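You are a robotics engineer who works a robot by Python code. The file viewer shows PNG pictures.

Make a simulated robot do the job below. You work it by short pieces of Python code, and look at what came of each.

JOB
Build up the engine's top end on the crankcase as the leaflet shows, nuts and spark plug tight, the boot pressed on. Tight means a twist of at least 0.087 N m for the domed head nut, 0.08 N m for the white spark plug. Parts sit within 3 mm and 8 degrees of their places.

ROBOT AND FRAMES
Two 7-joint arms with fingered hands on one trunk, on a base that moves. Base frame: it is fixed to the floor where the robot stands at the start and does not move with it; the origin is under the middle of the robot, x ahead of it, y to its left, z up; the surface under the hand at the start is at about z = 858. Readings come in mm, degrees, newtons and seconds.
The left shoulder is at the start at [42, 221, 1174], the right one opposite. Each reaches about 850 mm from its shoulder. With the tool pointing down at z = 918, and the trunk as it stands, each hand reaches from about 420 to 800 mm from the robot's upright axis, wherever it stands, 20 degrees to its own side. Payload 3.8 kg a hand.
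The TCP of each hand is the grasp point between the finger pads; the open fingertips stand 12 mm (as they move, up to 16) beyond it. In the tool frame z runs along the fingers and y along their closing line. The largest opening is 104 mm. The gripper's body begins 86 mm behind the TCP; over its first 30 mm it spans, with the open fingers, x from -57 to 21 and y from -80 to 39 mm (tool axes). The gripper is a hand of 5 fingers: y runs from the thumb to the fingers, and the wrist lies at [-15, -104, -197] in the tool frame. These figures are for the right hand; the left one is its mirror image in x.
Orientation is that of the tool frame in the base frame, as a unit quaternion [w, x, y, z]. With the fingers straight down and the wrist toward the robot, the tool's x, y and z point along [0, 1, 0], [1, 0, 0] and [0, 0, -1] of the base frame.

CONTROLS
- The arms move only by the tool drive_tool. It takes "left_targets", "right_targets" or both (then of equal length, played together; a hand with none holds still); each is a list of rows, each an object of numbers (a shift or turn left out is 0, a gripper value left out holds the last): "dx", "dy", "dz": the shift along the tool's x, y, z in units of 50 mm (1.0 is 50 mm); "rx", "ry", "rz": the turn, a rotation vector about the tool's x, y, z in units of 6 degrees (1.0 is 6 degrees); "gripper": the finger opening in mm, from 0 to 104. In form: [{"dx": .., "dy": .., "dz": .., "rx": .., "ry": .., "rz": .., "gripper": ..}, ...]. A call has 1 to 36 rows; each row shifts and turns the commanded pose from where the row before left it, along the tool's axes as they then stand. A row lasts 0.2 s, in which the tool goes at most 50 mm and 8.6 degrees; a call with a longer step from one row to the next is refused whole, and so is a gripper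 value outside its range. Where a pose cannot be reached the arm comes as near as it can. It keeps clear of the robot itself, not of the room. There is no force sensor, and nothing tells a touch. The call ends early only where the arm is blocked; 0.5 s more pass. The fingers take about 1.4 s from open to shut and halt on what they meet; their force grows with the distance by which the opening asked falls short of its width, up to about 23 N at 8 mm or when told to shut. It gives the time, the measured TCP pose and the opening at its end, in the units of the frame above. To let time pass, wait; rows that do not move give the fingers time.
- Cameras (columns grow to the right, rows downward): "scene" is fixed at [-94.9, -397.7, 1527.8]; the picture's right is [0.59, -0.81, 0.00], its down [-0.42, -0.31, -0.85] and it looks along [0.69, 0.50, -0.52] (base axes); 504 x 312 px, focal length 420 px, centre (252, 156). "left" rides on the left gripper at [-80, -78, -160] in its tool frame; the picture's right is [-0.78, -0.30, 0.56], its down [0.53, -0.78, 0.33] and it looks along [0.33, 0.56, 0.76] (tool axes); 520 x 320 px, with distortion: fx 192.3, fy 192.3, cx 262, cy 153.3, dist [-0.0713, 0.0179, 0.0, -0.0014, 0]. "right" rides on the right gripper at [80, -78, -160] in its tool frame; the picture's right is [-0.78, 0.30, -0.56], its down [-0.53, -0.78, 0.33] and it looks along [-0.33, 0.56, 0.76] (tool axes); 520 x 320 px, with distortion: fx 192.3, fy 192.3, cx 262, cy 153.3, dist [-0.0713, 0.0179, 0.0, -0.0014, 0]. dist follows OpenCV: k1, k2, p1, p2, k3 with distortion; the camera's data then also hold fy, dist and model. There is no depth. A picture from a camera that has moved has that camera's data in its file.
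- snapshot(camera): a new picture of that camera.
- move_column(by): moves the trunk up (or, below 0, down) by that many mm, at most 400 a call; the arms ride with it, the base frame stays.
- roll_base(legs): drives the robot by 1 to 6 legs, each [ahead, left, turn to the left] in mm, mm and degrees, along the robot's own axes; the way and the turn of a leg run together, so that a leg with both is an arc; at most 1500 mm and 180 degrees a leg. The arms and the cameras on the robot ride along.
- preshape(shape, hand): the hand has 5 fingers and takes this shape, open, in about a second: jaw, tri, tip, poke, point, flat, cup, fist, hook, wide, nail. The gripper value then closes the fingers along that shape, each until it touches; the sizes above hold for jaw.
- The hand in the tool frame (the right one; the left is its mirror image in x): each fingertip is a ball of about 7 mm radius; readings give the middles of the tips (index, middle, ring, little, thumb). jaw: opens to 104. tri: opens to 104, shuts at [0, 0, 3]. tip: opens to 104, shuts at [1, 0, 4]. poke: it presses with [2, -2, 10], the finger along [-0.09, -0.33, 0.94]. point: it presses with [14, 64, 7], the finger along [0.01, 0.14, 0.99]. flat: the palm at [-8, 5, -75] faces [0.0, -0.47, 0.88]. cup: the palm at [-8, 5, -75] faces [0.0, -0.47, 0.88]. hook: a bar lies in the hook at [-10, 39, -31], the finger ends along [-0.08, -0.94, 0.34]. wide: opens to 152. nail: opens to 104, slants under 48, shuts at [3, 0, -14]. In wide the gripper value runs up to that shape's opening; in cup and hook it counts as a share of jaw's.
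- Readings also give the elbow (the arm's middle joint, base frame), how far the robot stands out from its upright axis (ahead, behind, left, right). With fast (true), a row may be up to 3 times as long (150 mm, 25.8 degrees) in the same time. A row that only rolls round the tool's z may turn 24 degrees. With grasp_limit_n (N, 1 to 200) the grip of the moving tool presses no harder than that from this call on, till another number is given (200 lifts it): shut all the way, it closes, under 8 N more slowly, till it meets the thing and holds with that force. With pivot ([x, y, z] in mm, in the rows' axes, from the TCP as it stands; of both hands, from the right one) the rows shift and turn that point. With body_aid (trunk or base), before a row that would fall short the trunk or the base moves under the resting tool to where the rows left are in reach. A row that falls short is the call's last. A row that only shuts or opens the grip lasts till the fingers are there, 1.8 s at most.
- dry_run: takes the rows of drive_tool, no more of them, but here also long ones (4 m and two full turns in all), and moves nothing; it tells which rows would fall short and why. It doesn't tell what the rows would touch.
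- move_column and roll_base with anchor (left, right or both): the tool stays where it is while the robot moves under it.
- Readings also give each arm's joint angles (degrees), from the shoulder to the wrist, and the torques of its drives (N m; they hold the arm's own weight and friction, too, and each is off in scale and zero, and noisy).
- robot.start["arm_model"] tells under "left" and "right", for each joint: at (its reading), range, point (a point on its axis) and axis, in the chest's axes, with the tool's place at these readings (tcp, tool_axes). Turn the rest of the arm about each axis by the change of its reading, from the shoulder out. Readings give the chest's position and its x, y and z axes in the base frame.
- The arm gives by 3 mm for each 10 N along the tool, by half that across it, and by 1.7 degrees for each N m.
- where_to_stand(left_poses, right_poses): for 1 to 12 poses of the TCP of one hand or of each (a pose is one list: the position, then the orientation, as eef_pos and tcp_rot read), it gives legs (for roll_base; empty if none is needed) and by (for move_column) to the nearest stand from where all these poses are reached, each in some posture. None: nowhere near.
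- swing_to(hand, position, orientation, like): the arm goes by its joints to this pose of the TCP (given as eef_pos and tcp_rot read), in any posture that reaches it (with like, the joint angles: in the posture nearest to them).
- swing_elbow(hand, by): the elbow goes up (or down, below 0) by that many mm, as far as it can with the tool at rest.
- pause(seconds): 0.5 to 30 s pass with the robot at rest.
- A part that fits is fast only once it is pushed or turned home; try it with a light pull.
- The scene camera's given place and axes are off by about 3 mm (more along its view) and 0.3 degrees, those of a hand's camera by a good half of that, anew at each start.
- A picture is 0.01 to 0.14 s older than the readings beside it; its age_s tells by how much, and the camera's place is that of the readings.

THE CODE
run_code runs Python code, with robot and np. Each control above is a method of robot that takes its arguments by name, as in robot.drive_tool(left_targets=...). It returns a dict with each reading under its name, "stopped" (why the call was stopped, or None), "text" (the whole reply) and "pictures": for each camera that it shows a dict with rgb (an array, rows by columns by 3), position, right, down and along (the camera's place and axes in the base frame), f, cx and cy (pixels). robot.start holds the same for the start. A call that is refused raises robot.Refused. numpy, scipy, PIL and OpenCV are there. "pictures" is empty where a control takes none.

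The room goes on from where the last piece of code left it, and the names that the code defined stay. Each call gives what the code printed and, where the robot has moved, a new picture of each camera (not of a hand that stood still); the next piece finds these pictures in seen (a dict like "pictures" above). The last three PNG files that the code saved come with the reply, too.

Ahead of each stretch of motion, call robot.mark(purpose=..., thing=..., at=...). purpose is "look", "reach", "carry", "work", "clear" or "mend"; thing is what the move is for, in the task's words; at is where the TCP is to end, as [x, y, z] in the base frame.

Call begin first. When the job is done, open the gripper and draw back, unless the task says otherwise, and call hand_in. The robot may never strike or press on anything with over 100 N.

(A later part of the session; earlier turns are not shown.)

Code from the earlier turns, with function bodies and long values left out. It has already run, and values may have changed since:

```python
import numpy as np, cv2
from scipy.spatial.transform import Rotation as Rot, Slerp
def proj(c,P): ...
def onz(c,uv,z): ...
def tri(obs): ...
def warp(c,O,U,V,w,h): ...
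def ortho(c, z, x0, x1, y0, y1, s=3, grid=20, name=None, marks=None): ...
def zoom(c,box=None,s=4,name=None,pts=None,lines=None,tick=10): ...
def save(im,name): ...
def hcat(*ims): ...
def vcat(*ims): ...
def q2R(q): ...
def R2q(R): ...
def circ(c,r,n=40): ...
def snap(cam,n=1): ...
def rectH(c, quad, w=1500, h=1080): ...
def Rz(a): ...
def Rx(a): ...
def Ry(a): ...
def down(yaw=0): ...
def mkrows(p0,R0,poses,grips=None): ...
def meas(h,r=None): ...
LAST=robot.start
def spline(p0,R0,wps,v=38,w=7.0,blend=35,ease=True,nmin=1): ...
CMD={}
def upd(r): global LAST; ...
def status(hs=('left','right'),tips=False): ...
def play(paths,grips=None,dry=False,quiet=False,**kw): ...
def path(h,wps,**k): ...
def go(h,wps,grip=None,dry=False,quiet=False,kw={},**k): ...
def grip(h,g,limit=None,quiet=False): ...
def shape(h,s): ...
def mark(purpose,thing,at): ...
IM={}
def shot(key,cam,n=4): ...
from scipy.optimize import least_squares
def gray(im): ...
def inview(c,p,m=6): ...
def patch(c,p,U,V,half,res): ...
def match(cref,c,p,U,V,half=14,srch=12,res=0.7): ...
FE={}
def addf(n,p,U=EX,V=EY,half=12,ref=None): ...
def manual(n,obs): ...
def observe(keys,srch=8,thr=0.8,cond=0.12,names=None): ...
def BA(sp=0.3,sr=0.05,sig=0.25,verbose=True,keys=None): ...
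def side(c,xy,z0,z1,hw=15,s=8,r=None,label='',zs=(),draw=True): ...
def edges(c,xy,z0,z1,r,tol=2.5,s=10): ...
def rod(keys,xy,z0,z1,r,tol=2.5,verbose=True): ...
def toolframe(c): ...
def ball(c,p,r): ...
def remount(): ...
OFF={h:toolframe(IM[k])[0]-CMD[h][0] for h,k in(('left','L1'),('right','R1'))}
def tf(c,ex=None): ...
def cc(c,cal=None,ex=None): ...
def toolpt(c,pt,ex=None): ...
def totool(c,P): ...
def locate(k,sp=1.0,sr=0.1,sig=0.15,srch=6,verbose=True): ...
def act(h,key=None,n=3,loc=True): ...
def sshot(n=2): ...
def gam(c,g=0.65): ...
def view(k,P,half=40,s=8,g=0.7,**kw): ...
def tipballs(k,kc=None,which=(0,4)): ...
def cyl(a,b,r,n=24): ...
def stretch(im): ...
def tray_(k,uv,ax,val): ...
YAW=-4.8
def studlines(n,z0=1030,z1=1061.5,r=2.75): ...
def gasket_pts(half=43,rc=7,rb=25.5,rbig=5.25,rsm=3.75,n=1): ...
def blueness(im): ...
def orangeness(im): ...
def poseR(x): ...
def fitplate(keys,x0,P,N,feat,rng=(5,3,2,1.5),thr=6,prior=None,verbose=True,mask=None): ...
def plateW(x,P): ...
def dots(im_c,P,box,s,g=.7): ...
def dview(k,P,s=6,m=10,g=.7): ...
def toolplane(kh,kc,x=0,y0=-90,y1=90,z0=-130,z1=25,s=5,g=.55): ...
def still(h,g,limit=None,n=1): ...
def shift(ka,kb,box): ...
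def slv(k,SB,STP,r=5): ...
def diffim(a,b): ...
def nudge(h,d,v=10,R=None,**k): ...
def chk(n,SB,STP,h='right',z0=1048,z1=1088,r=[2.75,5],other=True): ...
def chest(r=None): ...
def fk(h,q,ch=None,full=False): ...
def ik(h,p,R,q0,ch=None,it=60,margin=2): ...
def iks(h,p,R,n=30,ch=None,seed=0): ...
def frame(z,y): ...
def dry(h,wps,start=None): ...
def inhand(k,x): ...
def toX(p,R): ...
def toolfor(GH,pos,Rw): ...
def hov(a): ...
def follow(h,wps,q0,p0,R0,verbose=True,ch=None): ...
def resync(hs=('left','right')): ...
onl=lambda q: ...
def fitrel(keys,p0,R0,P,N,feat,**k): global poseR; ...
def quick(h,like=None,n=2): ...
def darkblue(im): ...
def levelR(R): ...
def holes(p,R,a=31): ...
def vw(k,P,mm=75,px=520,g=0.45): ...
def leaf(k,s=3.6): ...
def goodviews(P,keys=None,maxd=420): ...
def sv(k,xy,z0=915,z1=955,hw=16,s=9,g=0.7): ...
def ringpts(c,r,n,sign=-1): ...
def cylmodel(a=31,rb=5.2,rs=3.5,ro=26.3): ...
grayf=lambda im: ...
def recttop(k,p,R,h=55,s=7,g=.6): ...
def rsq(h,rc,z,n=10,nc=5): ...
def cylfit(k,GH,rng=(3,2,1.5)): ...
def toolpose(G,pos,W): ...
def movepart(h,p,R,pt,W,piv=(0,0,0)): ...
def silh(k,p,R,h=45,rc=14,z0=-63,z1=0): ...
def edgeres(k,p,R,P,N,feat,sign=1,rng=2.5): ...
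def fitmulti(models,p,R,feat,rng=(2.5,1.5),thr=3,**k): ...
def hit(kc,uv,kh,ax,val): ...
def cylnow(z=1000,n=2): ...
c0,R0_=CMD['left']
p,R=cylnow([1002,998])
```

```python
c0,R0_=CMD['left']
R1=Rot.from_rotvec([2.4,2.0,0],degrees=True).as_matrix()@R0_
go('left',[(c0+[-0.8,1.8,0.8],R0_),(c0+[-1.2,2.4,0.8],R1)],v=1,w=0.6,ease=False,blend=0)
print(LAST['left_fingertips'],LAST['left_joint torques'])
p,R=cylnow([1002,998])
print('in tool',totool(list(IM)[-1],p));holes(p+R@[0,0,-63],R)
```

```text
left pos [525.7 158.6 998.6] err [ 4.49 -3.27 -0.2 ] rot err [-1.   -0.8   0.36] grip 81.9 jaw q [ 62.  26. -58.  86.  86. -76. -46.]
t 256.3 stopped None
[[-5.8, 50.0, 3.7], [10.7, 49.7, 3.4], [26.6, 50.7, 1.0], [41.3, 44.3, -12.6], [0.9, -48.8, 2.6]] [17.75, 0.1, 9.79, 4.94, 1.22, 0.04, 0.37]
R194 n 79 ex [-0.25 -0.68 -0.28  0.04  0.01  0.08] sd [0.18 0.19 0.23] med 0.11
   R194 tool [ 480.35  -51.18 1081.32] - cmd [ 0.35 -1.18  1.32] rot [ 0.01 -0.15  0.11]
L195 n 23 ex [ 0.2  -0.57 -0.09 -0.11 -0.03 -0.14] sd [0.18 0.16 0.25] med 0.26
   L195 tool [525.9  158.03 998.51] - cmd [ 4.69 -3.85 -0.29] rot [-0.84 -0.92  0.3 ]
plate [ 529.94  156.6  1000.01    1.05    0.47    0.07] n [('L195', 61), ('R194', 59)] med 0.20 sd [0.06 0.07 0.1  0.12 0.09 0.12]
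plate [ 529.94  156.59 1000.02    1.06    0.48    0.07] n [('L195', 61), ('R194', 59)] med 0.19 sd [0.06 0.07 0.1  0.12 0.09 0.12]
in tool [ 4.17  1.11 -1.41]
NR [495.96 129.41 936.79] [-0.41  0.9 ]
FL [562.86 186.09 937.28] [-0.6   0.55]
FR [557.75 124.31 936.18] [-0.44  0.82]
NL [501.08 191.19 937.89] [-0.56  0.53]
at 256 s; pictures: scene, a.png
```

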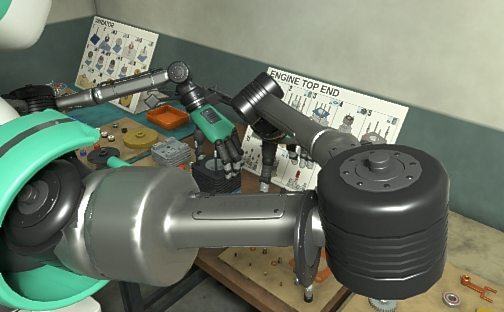

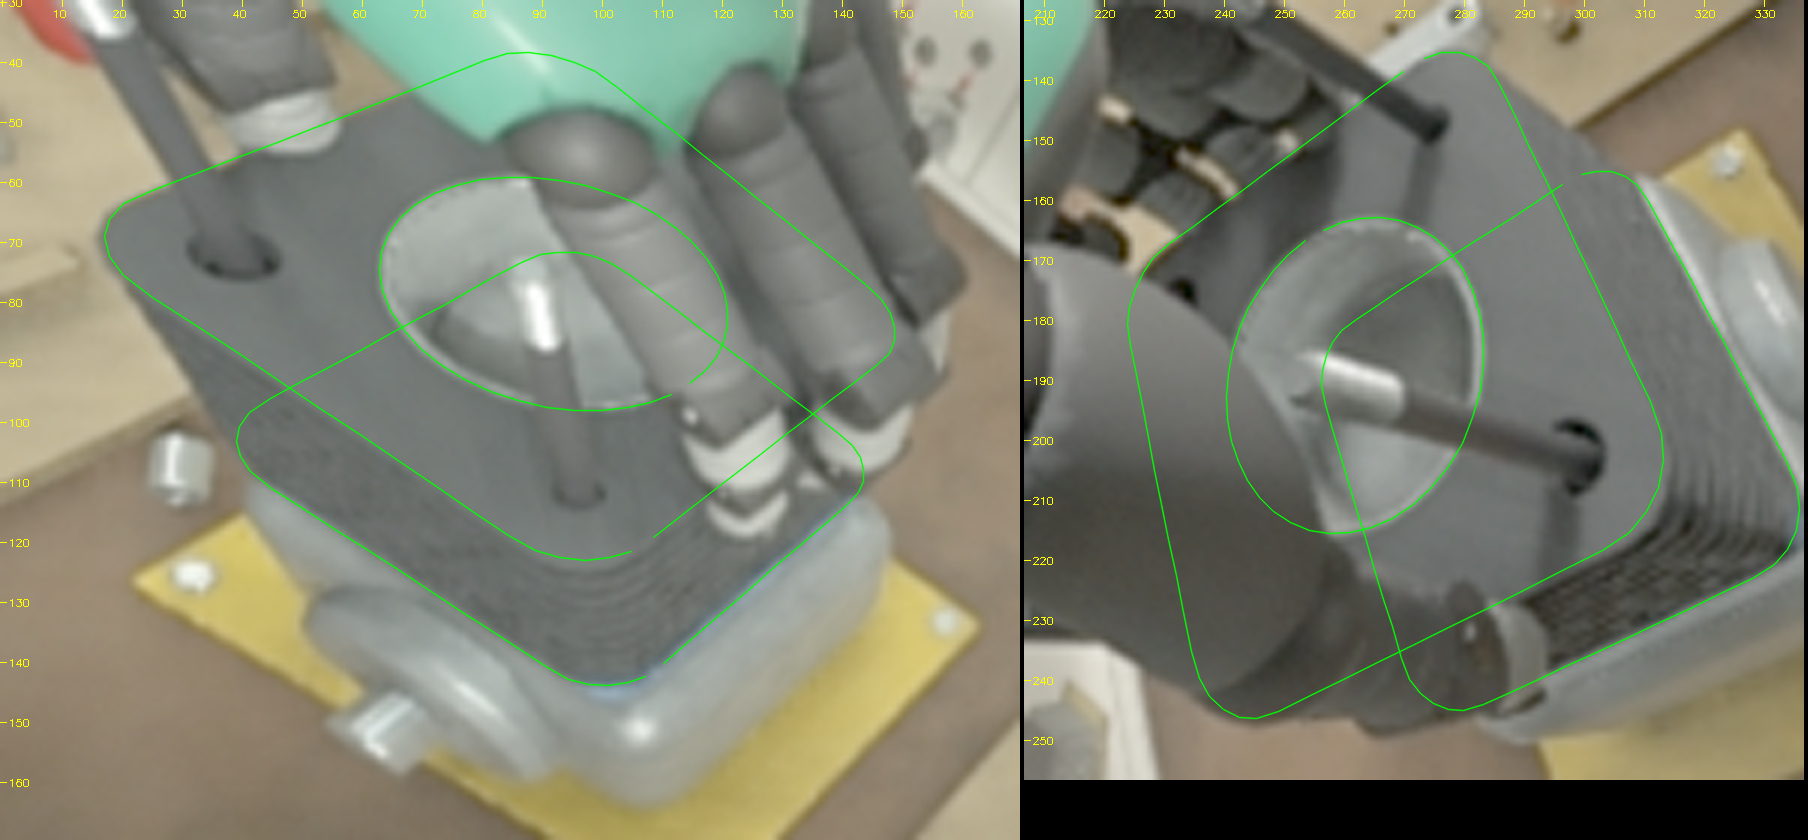

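```python
c1,R1=CMD['left']
R2=Rot.from_rotvec([0.9,0.9,0],degrees=True).as_matrix()@R0_
go('left',[(c1+[2.2,-1.6,-4.5],R2)],v=1.5,w=0.6,ease=False,blend=0)
print(LAST['left_fingertips'],LAST['left_joint torques'])
mark('clear','cylinder',c1+[0,0,80])
still('left',104,200,1)
p,R=cylnow([996,992],n=3)
print('in tool',totool(list(IM)[-1],p));holes(p+R@[0,0,-63],R)
```

```text
left pos [525.1 158.  993.2] err [ 1.69 -2.27 -1.1 ] rot err [ 0.   -0.59 -0.1 ] grip 81.9 jaw q [ 61.  26. -58.  86.  86. -76. -48.]
t 257.4 stopped None
[[-5.8, 50.0, 3.7], [10.7, 49.7, 3.4], [26.6, 50.7, 1.0], [42.2, 44.8, -13.5], [0.9, -48.8, 2.6]] [16.83, 1.57, 9.95, 4.26, 0.63, 0.83, 0.44]
left pos [524.3 159.2 996.5] err [ 0.89 -1.07  2.2 ] rot err [ 0.36 -0.15 -0.1 ] grip 103.0 jaw q [ 61.  26. -58.  86.  86. -76. -47.]
t 259.1 stopped None
   tips [-6.2, 56.7, 3.0] [10.7, 59.9, 3.6] [0.4, -60.2, 1.0]
R196 n 79 ex [ 0.53  0.22 -0.43 -0.01  0.02  0.06] sd [0.18 0.19 0.23] med 0.12
   R196 tool [ 479.03  -51.28 1081.57] - cmd [-0.97 -1.28  1.57] rot [ 0.02 -0.26  0.12]
L197 n 25 ex [ 2.13 -0.82  0.58  0.03  0.03 -0.04] sd [0.17 0.16 0.24] med 0.27
   L197 tool [526.43 158.38 997.08] - cmd [ 3.02 -1.89  2.78] rot [ 0.54 -0.44 -0.  ]
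plate [530.43 157.16 990.14   0.05  -0.14  -0.34] n [('L197', 62), ('R196', 64)] med 0.19 sd [0.06 0.07 0.1  0.13 0.09 0.13]
plate [530.44 157.15 990.12   0.07  -0.13  -0.32] n [('L197', 62), ('R196', 64)] med 0.20 sd [0.06 0.07 0.1  0.13 0.09 0.13]
in tool [3.86 0.83 7.11]
NR [496.95 129.11 927.01] [0.57 0.6 ]
FL [564.23 185.33 927.23] [ 0.77 -0.21]
FR [558.7  123.58 927.14] [0.51 0.09]
NL [502.48 190.87 927.09] [0.84 0.21]
at 259 s; pictures: scene, left, a.png
```

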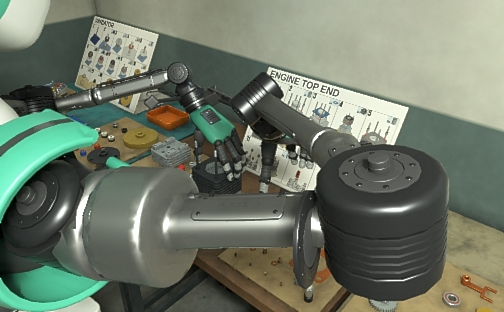

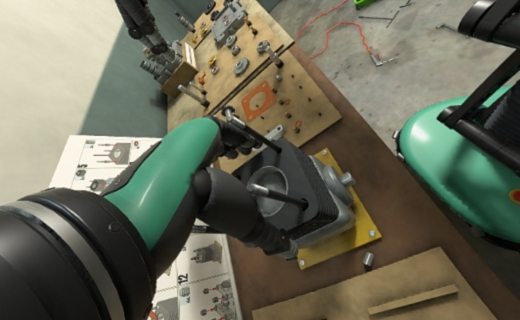

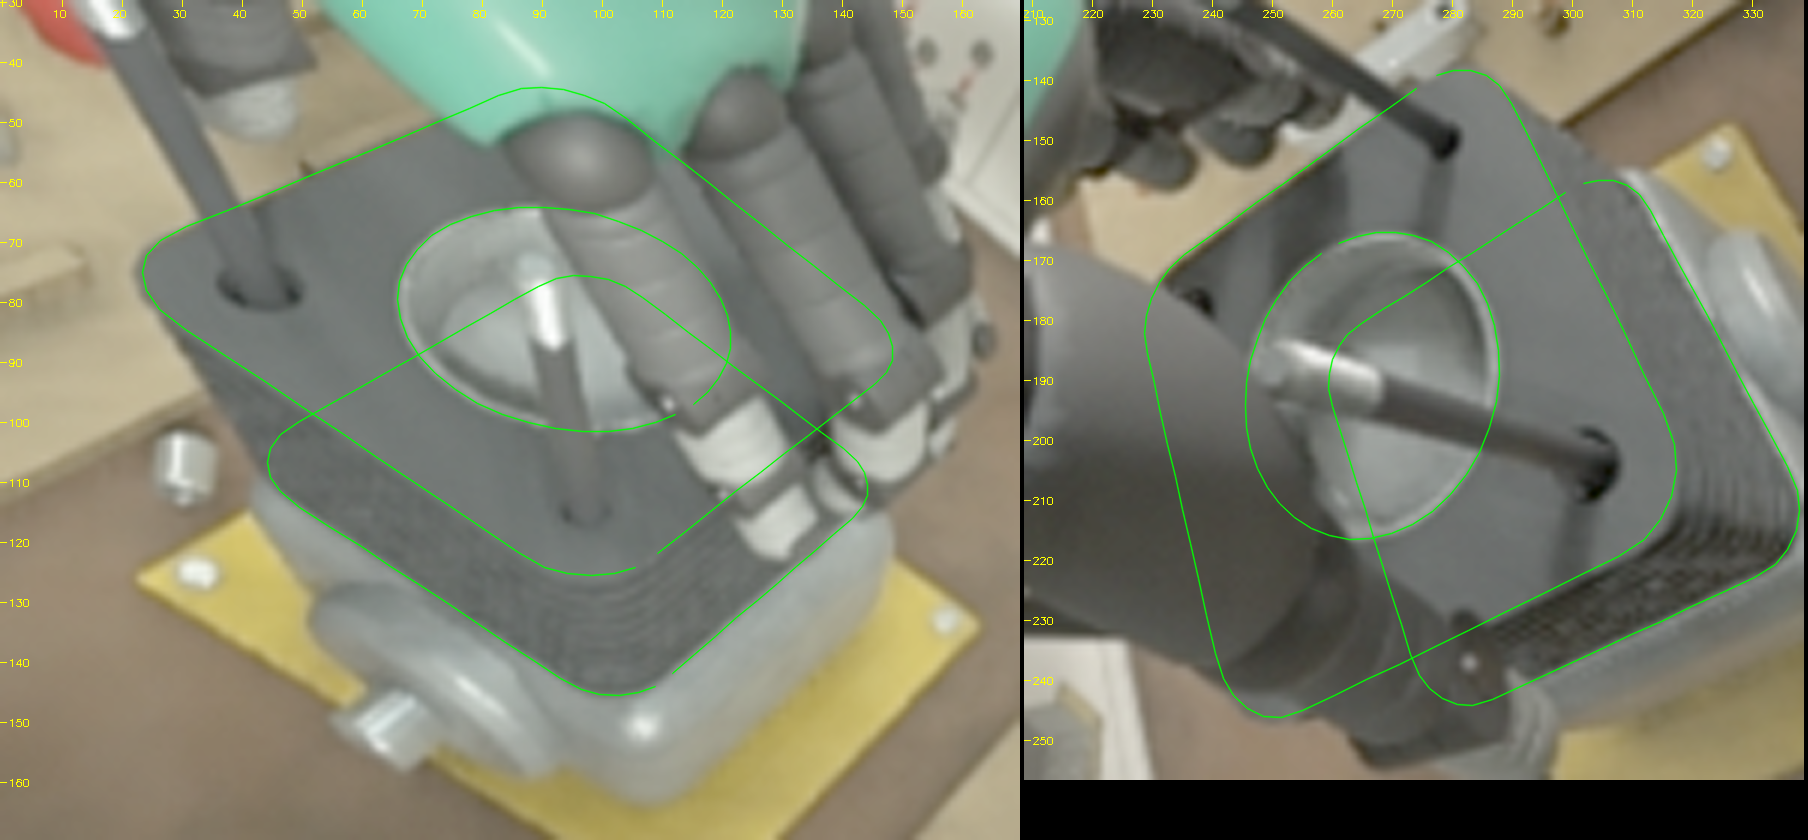

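```python
ZT=990.1
def orthos(keys,z,cx,cy,h=32,s=8,g=.7,grid=10,marks=None):
    return hcat(*[ortho(gam(k,g),z,cx-h,cx+h,cy-h,cy+h,s=s,grid=grid,marks=marks) for k in keys])
a=orthos(['L148','L197','R196'],855,501,250)
b=orthos(['L148','L145','L151'],861,492,326)
save(vcat(a,b),'a.png')
```

```text
at 259 s; pictures: a.png
```

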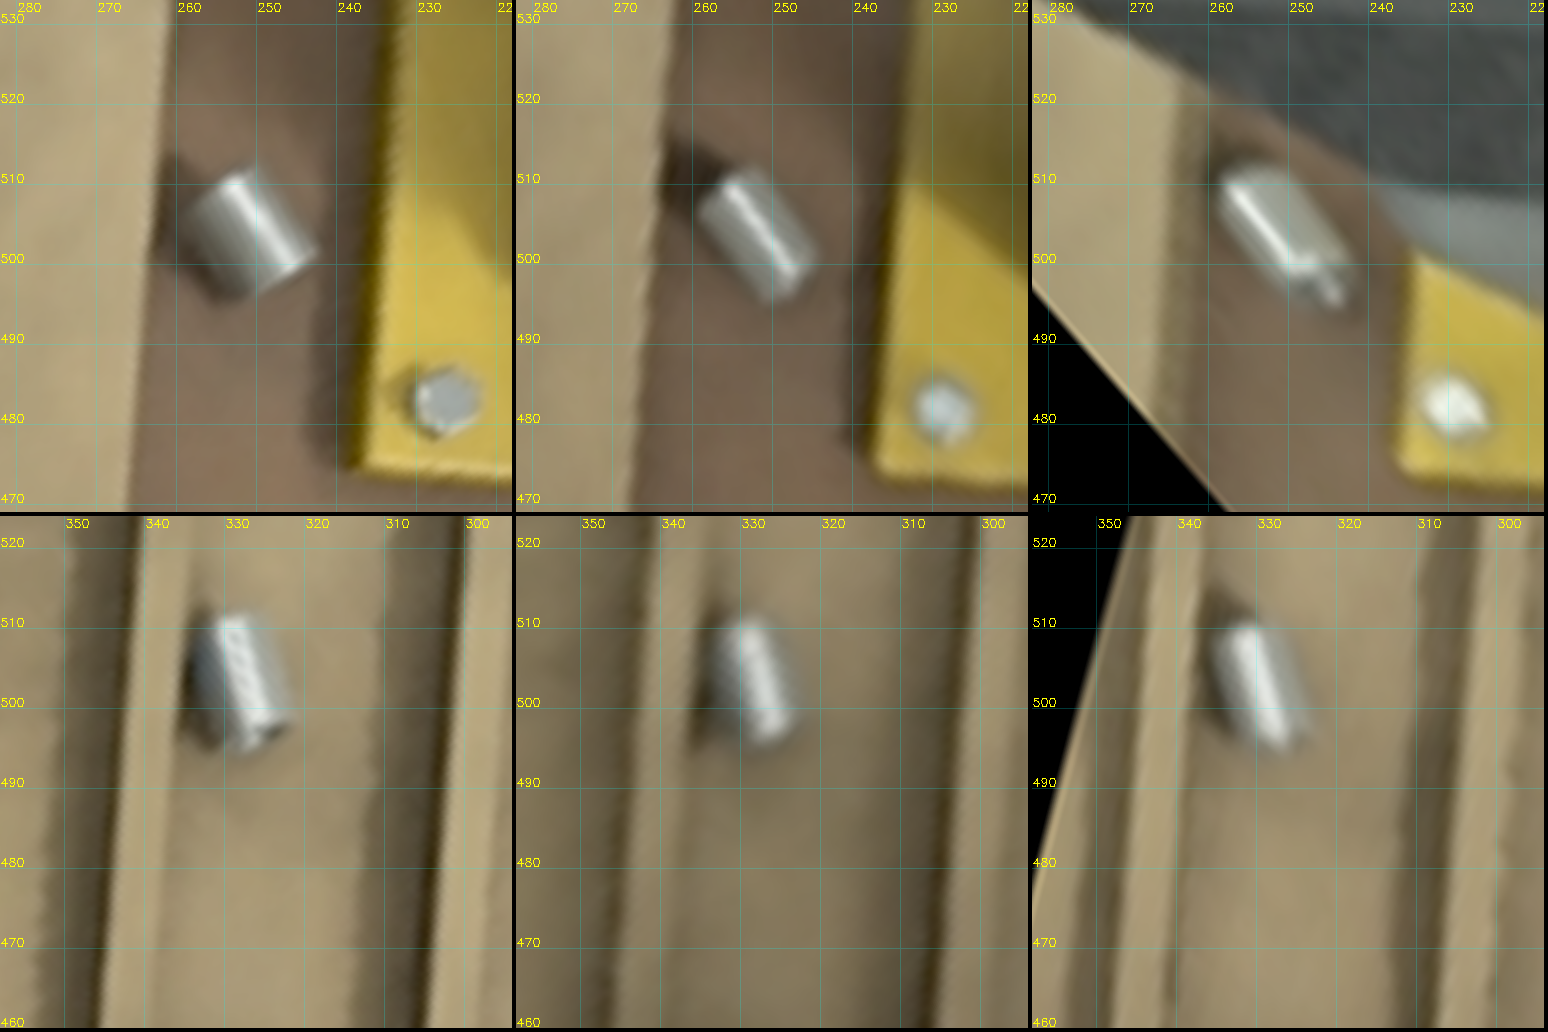

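```python
for n in['bg1','bg2','bg3','bg4','ltNR']: FE.pop(n,None)
save(ortho(gam('L145',.6),858,410,730,200,500,s=4,grid=20),'a.png')
```

```text
at 259 s; pictures: a.png
```

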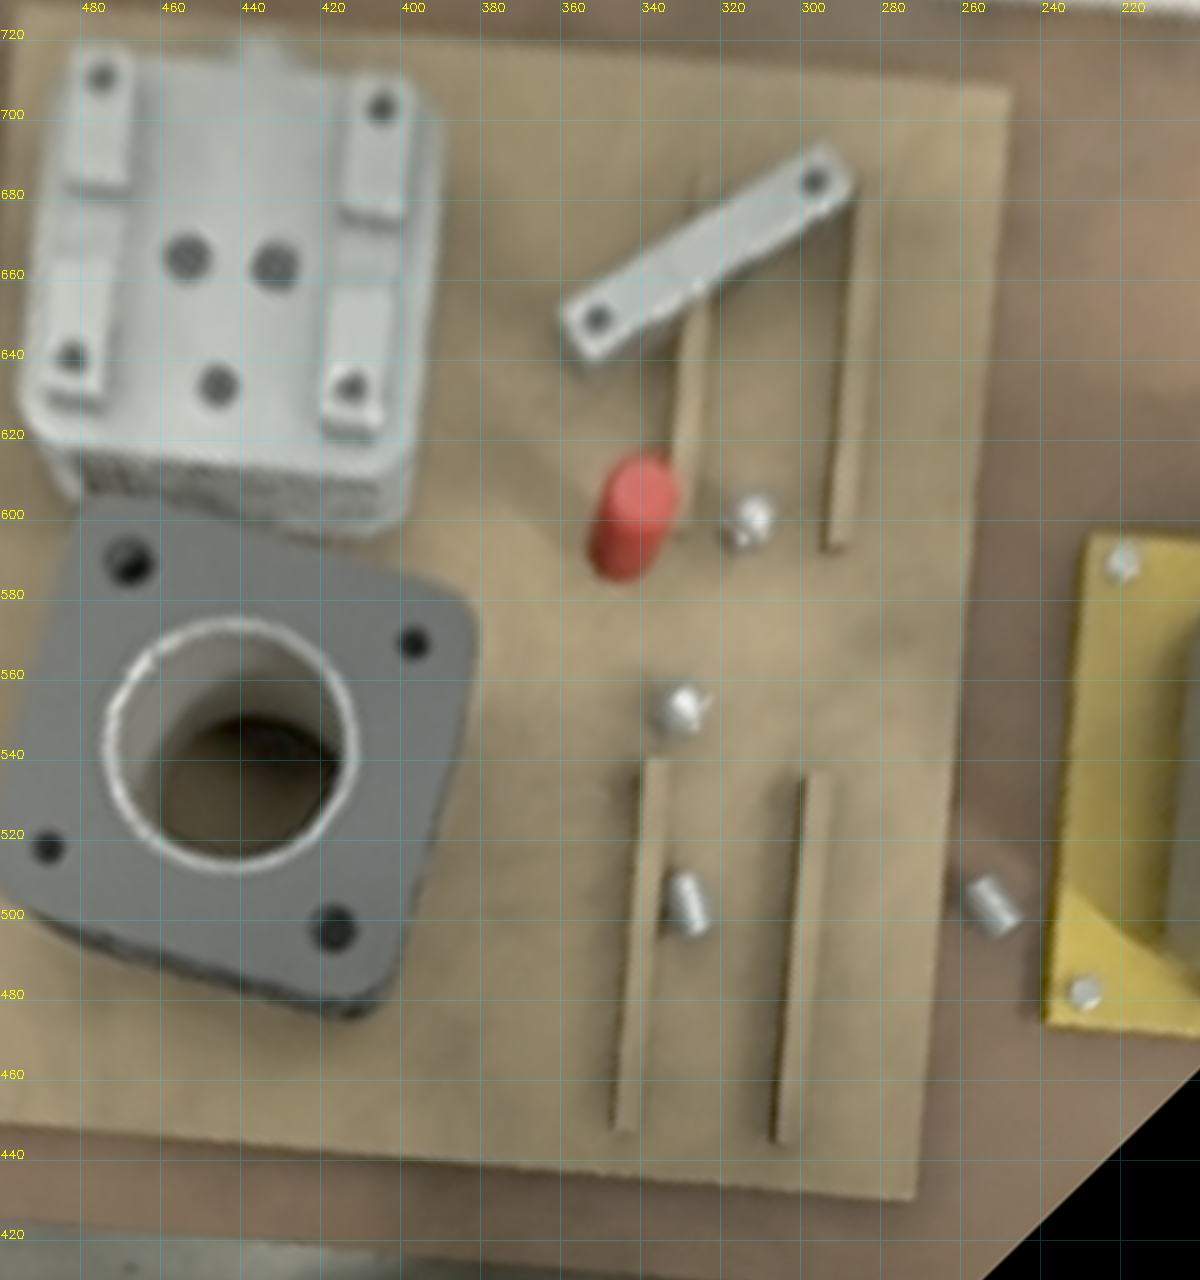

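```python
c145=cc('L145')
def addfrom(n,xy,z,half=9,ref='L145',z0=858):
    c=cc(ref);addf(n,onz(c,proj(c,[xy[0],xy[1],z0]),z),half=half,ref=ref)
new={'ltNR':((430.5,271.5),857,11),'boltNL':((482,229),857.5,6),'boltFL':((589.5,219.5),857.5,6),'ra1':((446,305),864,8),'ra2':((535,297),864,8),'ra3':((449,345),864,8),'ra4':((539,337),864,8),'ra5':((594,291),864,8),
 'cap2a':((650.5,350.5),872,7),'cap2b':((684.5,296.5),872,7),'hd1':((633,412.5),908,7),'hd2':((703,405),908,7),'hd3':((641,482),908,7),'hd4':((711,475),908,7)}
for n,(xy,z,hf) in new.items(): addfrom(n,xy,z,hf)
KS=[k for k in['L1','L145','L146','L147','L148','L149','L151','L153','L158','L197','R135','R140','R143','R155','R196','R45','R99','R120','L37','L88','L85'] if k in IM]
def retri(names,keys):
    for n in names:
        f=FE[n];ob=[(cc(k),f['obs'][k]) for k in f['obs'] if k in keys or k==f['ref']]
        if len(ob)<2: print(n,'few');continue
        s=least_squares(lambda p:np.concatenate([proj(c,p)-u for c,u in ob]),f['p'],loss='soft_l1',f_scale=.25)
        cov=np.linalg.inv(s.jac.T@s.jac+1e-6*np.eye(3))*.25**2;sd=np.sqrt(np.diag(cov))
        f['p']=s.x
        if sd.max()<1.2: f['sd']=sd
        print(n,s.x,'n',len(ob),'sd',sd,'med %.2f'%np.median(np.abs(s.fun)))
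for it in range(2):
    observe(KS,srch=6 if it==0 else 3,names=list(new));retri(new,KS)
```

```text
ltNR [430.35 271.4  858.05] n 10 sd [0.14 0.15 0.51] med 0.27
boltNL [481.85 229.01 858.27] n 9 sd [0.12 0.23 0.4 ] med 0.11
boltFL [589.48 219.76 858.18] n 18 sd [0.19 0.14 0.31] med 0.14
ra1 [445.42 305.64 861.63] n 3 sd [0.4  1.56 4.85] med 0.20
ra2 few
ra3 [449.16 345.04 857.74] n 6 sd [0.37 0.63 4.13] med 0.13
ra4 [536.95 337.8  863.63] n 7 sd [0.64 0.29 1.37] med 0.17
ra5 [592.76 291.72 860.99] n 5 sd [1.06 0.59 1.51] med 0.06
cap2a [642.65 352.13 871.66] n 12 sd [0.31 0.15 0.35] med 0.12
cap2b [675.5  300.51 871.88] n 15 sd [0.23 0.12 0.29] med 0.16
hd1 [610.44 411.57 902.67] n 5 sd [0.38 0.25 0.47] med 0.09
hd2 [671.67 404.6  902.77] n 9 sd [0.43 0.21 0.36] med 0.17
hd3 [617.19 472.59 902.53] n 3 sd [0.6  0.51 0.6 ] med 0.07
hd4 [679.06 466.58 902.76] n 4 sd [0.74 0.38 0.56] med 0.15
ltNR [430.2  271.29 858.04] n 10 sd [0.14 0.15 0.5 ] med 0.27
boltNL [481.73 228.99 858.43] n 10 sd [0.11 0.21 0.38] med 0.13
boltFL [589.44 219.97 858.32] n 17 sd [0.18 0.14 0.3 ] med 0.12
ra1 [444.71 306.18 864.  ] n 5 sd [0.4  1.67 5.1 ] med 0.19
ra2 few
ra3 [449.3  345.08 857.4 ] n 6 sd [0.37 0.61 4.06] med 0.13
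ra4 [536.77 337.61 863.29] n 6 sd [0.59 0.29 1.33] med 0.10
ra5 [592.74 291.56 860.96] n 5 sd [1.06 0.59 1.51] med 0.06
cap2a [642.4  351.87 871.61] n 12 sd [0.31 0.15 0.35] med 0.12
cap2b [675.48 300.64 871.88] n 15 sd [0.23 0.12 0.29] med 0.16
hd1 [610.61 411.79 902.71] n 6 sd [0.32 0.23 0.41] med 0.08
hd2 [671.38 404.48 902.86] n 10 sd [0.37 0.2  0.32] med 0.13
hd3 [616.91 472.5  902.61] n 3 sd [0.6  0.51 0.6 ] med 0.08
hd4 [679.12 466.69 902.77] n 4 sd [0.73 0.38 0.56] med 0.15
at 259 s; pictures: none, as the robot has not moved
```

```python
for n in['ra1','ra2','ra3','ra4','ra5']: FE.pop(n,None)
S1=np.array([503.3,251.3,856.]);S2=np.array([503.3,329.3,862.])
c0,R0_=CMD['left']
Rg=down(-16)
mark('clear','cylinder',[515,225,1090])
go('left',[(c0+[0,0,88],down(YAW-90)),(np.array([508,262,1085.]),down(-45))],v=32,w=7,blend=15,quiet=True)
shape('left','nail')
tg=np.array([S1[0],S1[1],878.])-Rg@np.array([-3,0,0])
mark('reach','sleeve',[tg[0],tg[1],845])
play({'left':path('left',[(tg+[0,6,110],Rg),(tg,Rg)],v=32,w=7)},{'left':[25]})
print(LAST['left_fingertips'])
kl=act('left',n=3);kr=act('right',n=3)
save(hcat(view(kl,S1,55,8,.6),view(kr,S1+[0,0,30],50,8,.6)),'a.png')
```

```text
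left pos [ 508.6  261.1 1086.9] err [ 0.6 -0.9  1.9] rot err [-0.19 -0.45  0.28] grip 103.9 nail q [ 63.  50. -52. 116.  71. -74.  13.]
   tips [[0.2, 58.2, 2.3], [8.8, -3.5, -41.8], [24.9, -6.2, -53.3], [35.6, -9.9, -56.0], [0.4, -60.2, 1.0]]
t 262.9 stopped None
left pos [504.9 253.7 879.7] err [ 0.77 -0.48  1.7 ] rot err [-0.09 -0.07  0.06] grip 25.0 nail q [ 44.  45. -66. 113.  27. -64.  51.]
t 265.2 stopped None
[[-1.7, 18.9, -13.3], [9.2, -3.7, -48.4], [25.8, -7.4, -57.0], [35.6, -7.4, -61.4], [-1.8, -19.8, -14.3]]
L198 n 15 ex [ 0.23  0.41 -0.99  0.09 -0.17 -0.17] sd [0.1  0.1  0.23] med 0.27
   L198 tool [505.13 254.11 878.71] - cmd [ 1.   -0.07  0.71] rot [ 0.19 -0.13 -0.11]
R199 n 85 ex [ 0.62  0.24 -0.51 -0.01  0.02  0.05] sd [0.18 0.16 0.23] med 0.12
   R199 tool [ 479.32  -51.06 1081.59] - cmd [-0.68 -1.06  1.59] rot [ 0.01 -0.25  0.11]
at 265 s; pictures: scene, left, a.png
```

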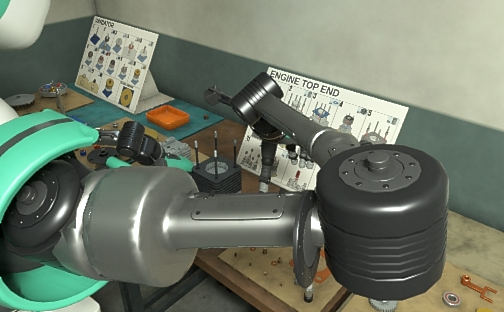

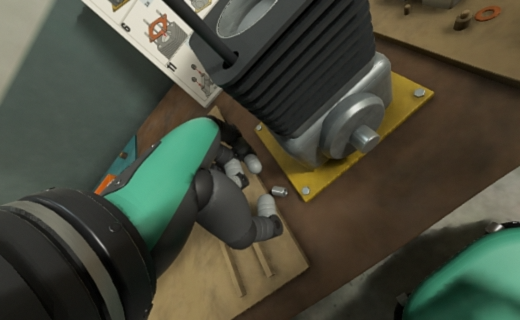

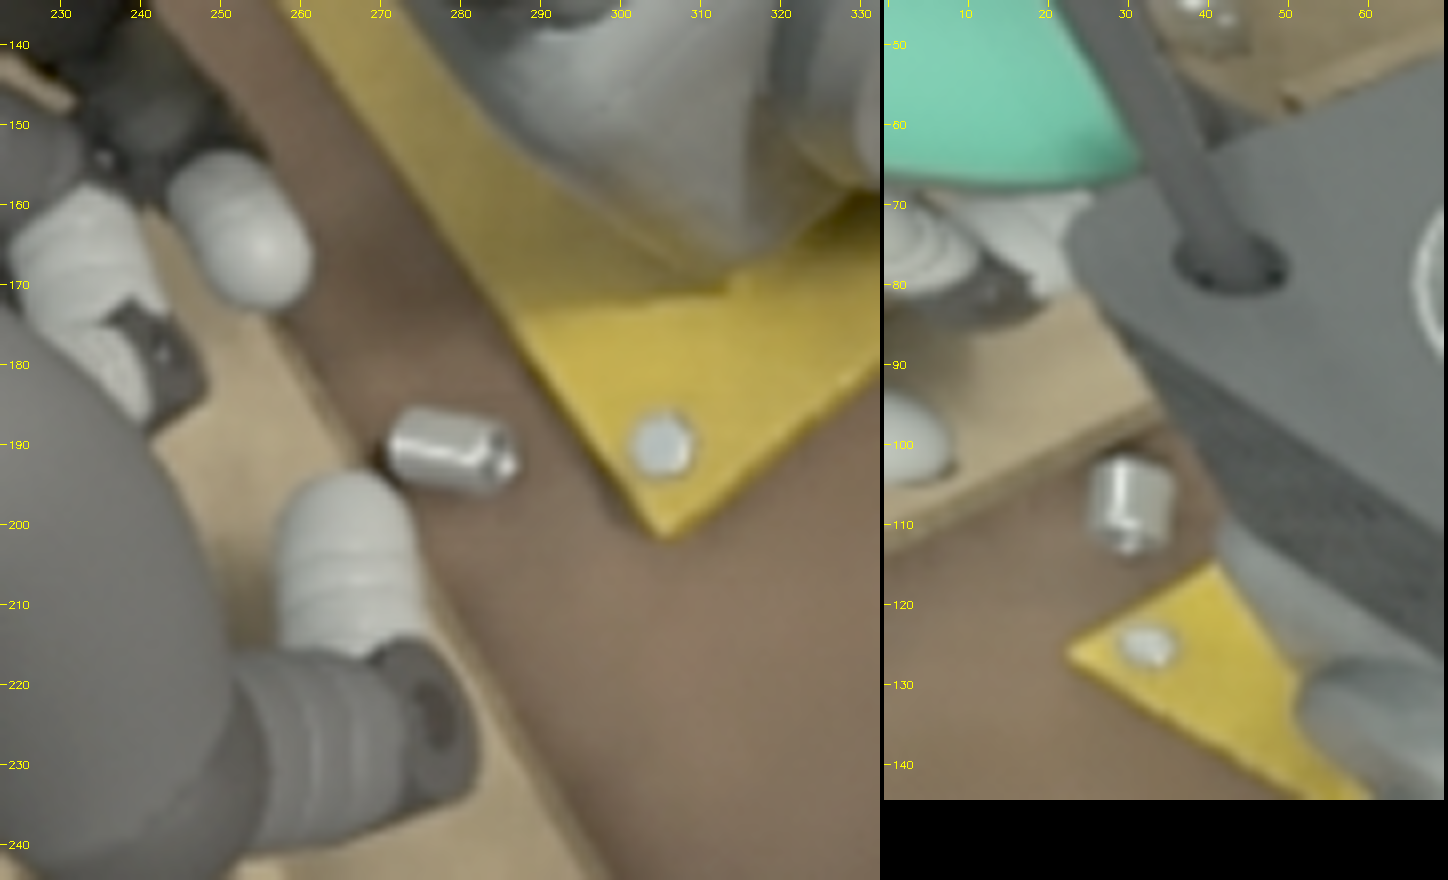

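```python
c=cc(kl)
T=IM[kl]['tips']
print('tips px',proj(c,toolpt(IM[kl],T[[0,4]])))
for nm,uv,x in[('th tip',(265.5,201),-1.8),('th mid',(266,212),-1.8),('th IP',(270,225),-1.8),('th IP cap',(276,224),-10),('ix tip',(254.5,166),-1.7),('ix b',(249,159),-1.7),('ix DIP',(243,151),-2)]:
    print(nm,hit(kl,uv,kl,0,x))
# fit the lying sleeve: silhouettes in several views
def fitlying(keys,x0,r=4.65,Lh=7,feat=grayf,verbose=True):
    pass
def sleevelines(p,az,r=4.65,Lh=7,el=0):
    d=np.array([np.cos(np.radians(az))*np.cos(np.radians(el)),np.sin(np.radians(az))*np.cos(np.radians(el)),np.sin(np.radians(el))])
    return cyl(np.array(p)-Lh*d,np.array(p)+Lh*d,r)
P,e=tri([(cc('L198'),(278.6,190.8)),(cc('R199'),(30.3,107.3)),(cc('L148'),proj(cc('L148'),[503.5,250.8,855])),(cc('L197'),proj(cc('L197'),[503.6,251.8,855]))]);print(P,e)
save(hcat(*[view(k,P,14,18,.7,lines=sleevelines(P,35)) for k in['L198','R199','L197']]),'a.png')
save(hcat(ortho(gam(kl),857.5,460,545,215,290,s=8,grid=10),ortho(gam(kl),852,460,545,215,290,s=8,grid=10)),'b.png')
```

```text
tips px [[252.83 167.22]
 [264.03 202.67]]
th tip [ -1.8  -17.6  -10.66]
th mid [ -1.8  -28.78 -16.15]
th IP [ -1.8  -40.19 -16.52]
th IP cap [-10.   -43.09 -21.86]
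ix tip [-1.7  21.88 -9.07]
ix b [ -1.7   28.28 -15.61]
ix DIP [ -2.    35.27 -22.96]
[503.73 251.22 855.09] [[0.3, -0.1], [-0.6, -0.1], [-0.5, 0.2], [-0.4, -0.4]]
at 265 s; pictures: a.png, b.png
```

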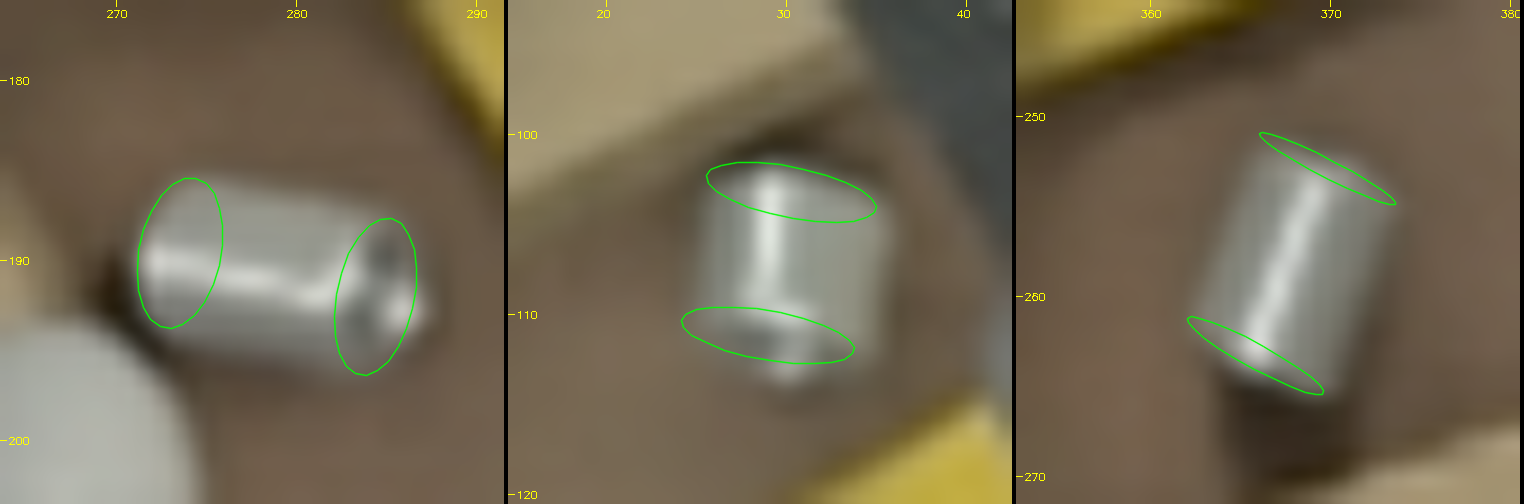

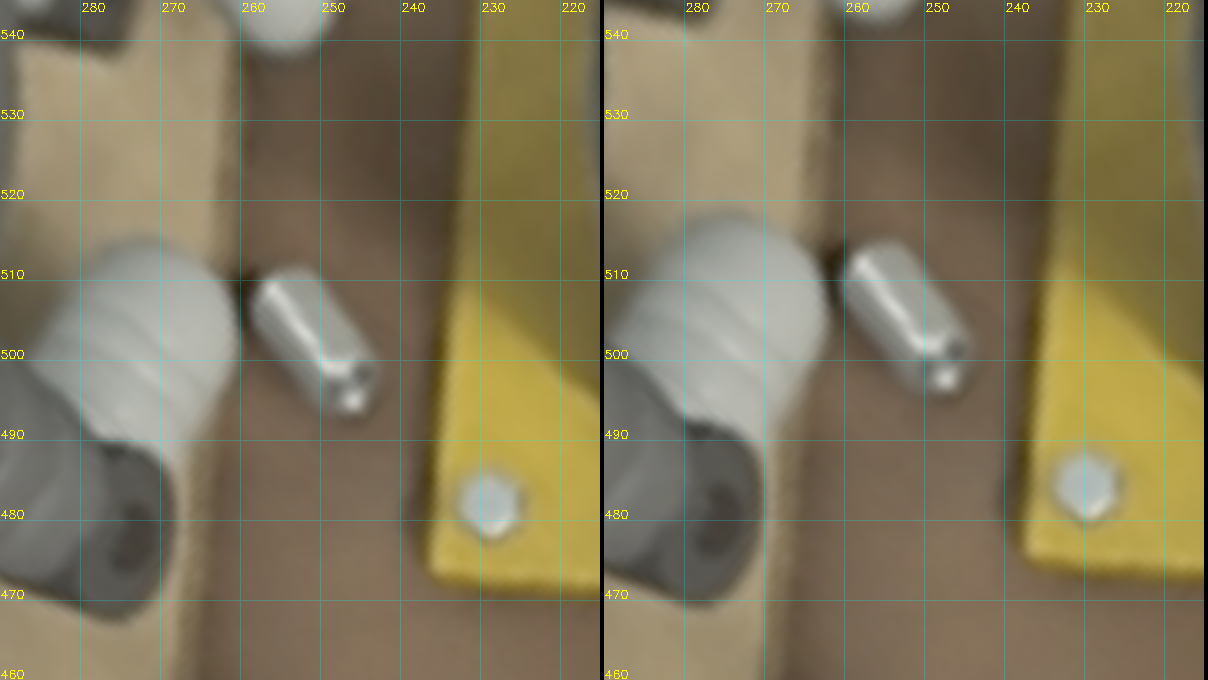

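```python
S1=np.array([503.4,251.1,855.3]);ZTAB=850.3;ZTRAY=857.5
Rg=down(-12)
tg=np.array([S1[0],S1[1],846.5])-Rg@np.array([-2.8,-0.3,0])
mark('reach','sleeve',tg)
go('left',[(tg-OFF['left'],Rg)],v=10)
kl=act('left',n=3)
print('sleeve in tool',totool(kl,S1),LAST['left_fingertips'])
save(view(kl,S1,45,10,.6,lines=sleevelines(S1,35,5)+tipballs(kl)),'a.png')
```

```text
left pos [504.  252.2 846.6] err [ 0.72 -1.65  0.81] rot err [-0.16  0.02 -0.02] grip 25.8 nail q [ 40.  43. -67. 109.  21. -63.  56.]
t 266.6 stopped None
L200 n 7 ex [ 1.7   2.15 -0.47  0.14  0.1  -0.18] sd [0.11 0.08 0.2 ] med 0.81
   L200 tool [505.7  254.35 846.13] - cmd [2.42 0.5  0.34] rot [ 0.15  0.39 -0.18]
sleeve in tool [-3.65 -1.62 -9.16] [[-1.8, 20.5, -14.0], [8.9, -4.1, -46.9], [24.9, -7.5, -54.4], [36.4, -8.3, -60.8], [-3.4, -20.5, -14.9]]
at 267 s; pictures: scene, left, a.png
```

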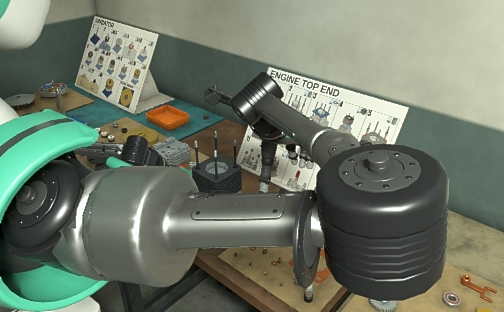

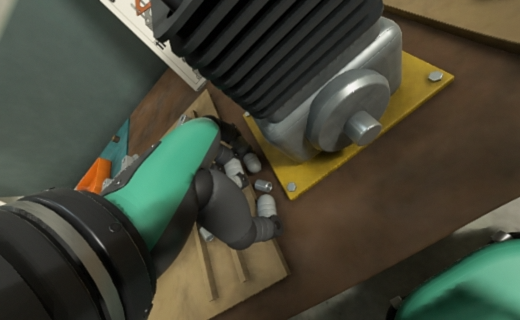

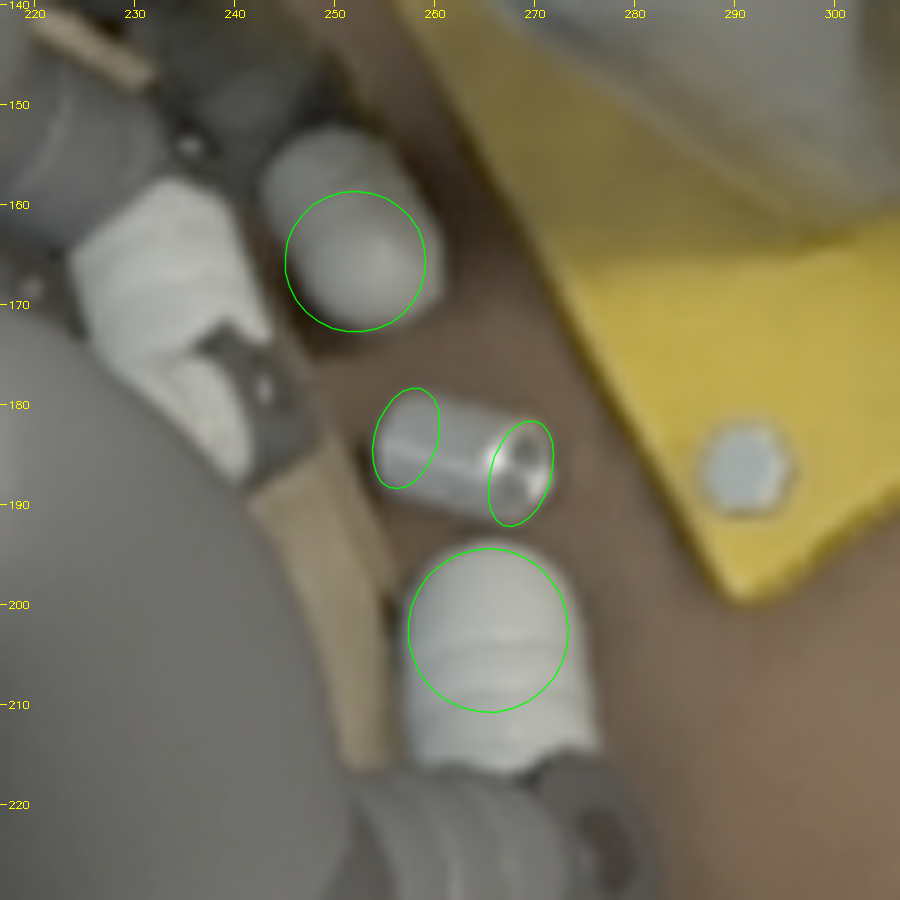

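```python
c0,R0_=CMD['left']
go('left',[(c0+R0_@np.array([-1.0,-1.3,0])+[0,0,-4.0],None)],v=3,ease=False)
print(LAST['left_fingertips'])
still('left',0,5,1);still('left',0,5,1)
kl=quick('left',like=kl,n=3)
print(LAST['left_fingertips'])
save(view(kl,toolpt(IM[kl],[-3,0,-11]),35,13,.6,lines=tipballs(kl)),'a.png')
```

```text
left pos [502.6 251.2 842.8] err [ 0.8  -1.94  1.01] rot err [-0.16  0.02 -0.02] grip 25.8 nail q [ 40.  42. -67. 109.  20. -63.  56.]
t 267.4 stopped None
[[-1.8, 20.5, -14.0], [8.9, -4.1, -46.9], [24.9, -7.5, -54.4], [36.4, -8.3, -60.8], [-3.4, -20.5, -14.9]]
left pos [502.5 251.  843.3] err [ 0.7  -2.14  1.51] rot err [-0.16  0.02 -0.02] grip 7.2 nail q [ 40.  42. -67. 109.  20. -63.  56.]
t 268.7 stopped None
   tips [-4.5, 8.9, -14.3] [8.9, -4.1, -46.9] [-2.1, -13.8, -14.9]
left pos [502.5 251.2 842.9] err [ 0.7  -1.94  1.11] rot err [-0.16  0.02 -0.02] grip 0.0 nail q [ 40.  42. -67. 109.  20. -63.  56.]
t 269.4 stopped None
   tips [-4.8, 4.9, -14.1] [7.5, -4.2, -48.9] [-3.0, -9.9, -14.7]
[[-4.8, 4.9, -14.1], [7.5, -4.2, -48.9], [25.0, -7.4, -57.0], [35.7, -7.9, -63.5], [-3.0, -9.9, -14.7]]
at 269 s; pictures: scene, left, a.png
```

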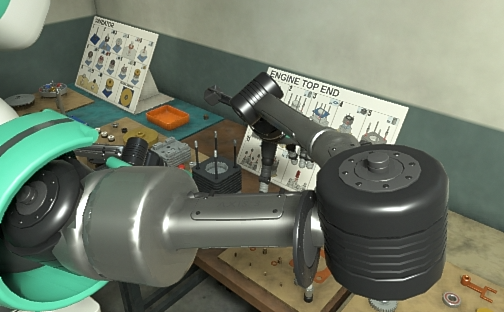

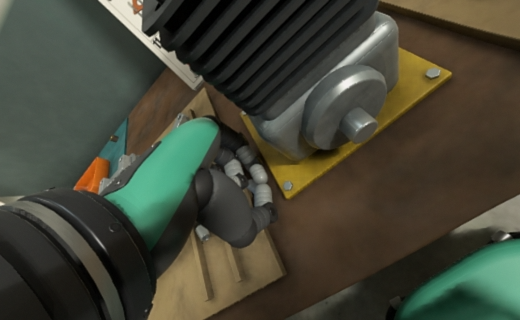

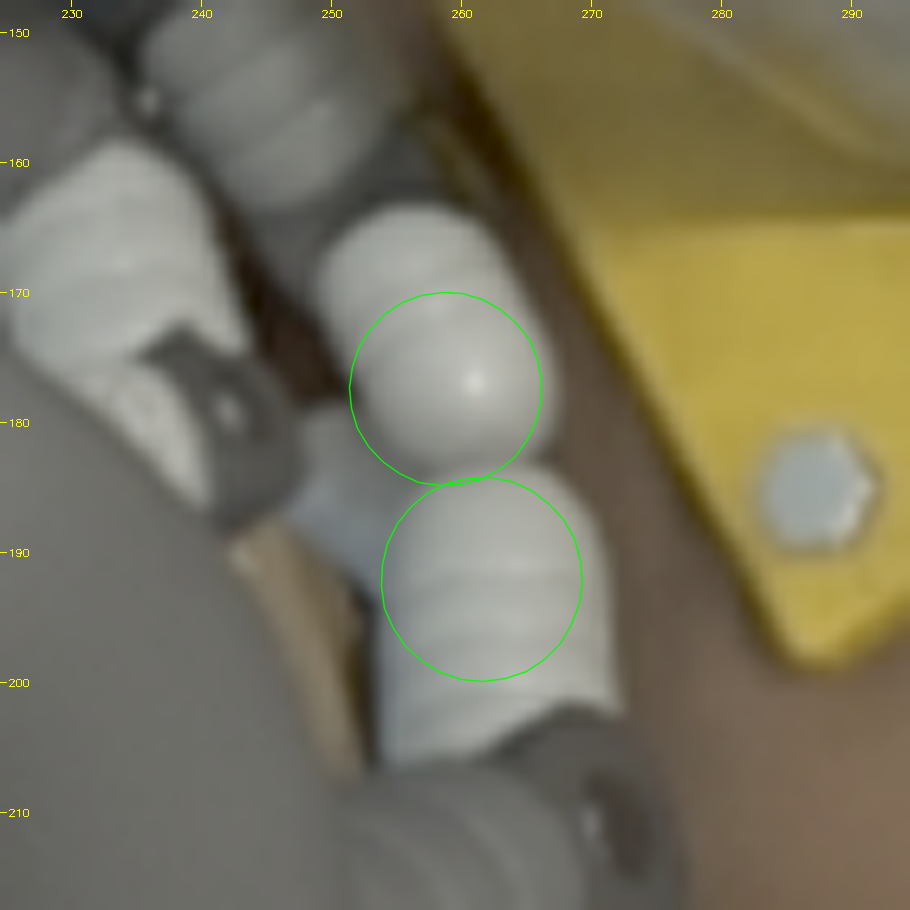

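```python
mark('mend','sleeve',CMD['left'][0]+[0,0,4])
play({'left':[(CMD['left'][0]+[0,0,3],CMD['left'][1])]*3},{'left':[22]})
kl=act('left',n=3);kr=act('right',n=3)
print(LAST['left_fingertips'])
save(hcat(view(kl,toolpt(IM[kl],[-3,0,-11]),35,13,.6,lines=tipballs(kl)),view(kr,S1,25,14,.6)),'a.png')
```

```text
left pos [502.4 251.3 845.9] err [ 0.6  -1.84  1.11] rot err [-0.16  0.02 -0.02] grip 22.8 nail q [ 40.  43. -67. 109.  21. -63.  56.]
t 270.4 stopped None
L202 n 6 ex [ 1.85  2.43 -0.5   0.22 -0.08 -0.18] sd [0.11 0.09 0.19] med 0.30
   L202 tool [504.25 253.73 845.4 ] - cmd [2.45 0.59 0.61] rot [ 0.22  0.17 -0.25]
R203 n 85 ex [ 0.62  0.35 -0.23 -0.01  0.06  0.04] sd [0.18 0.16 0.23] med 0.12
   R203 tool [ 479.32  -50.95 1081.87] - cmd [-0.68 -0.95  1.87] rot [ 0.01 -0.21  0.09]
[[-3.7, 18.9, -14.0], [8.7, -4.2, -47.1], [24.9, -6.9, -55.2], [35.7, -7.9, -60.8], [-2.9, -19.2, -14.2]]
at 270 s; pictures: scene, left, a.png
```

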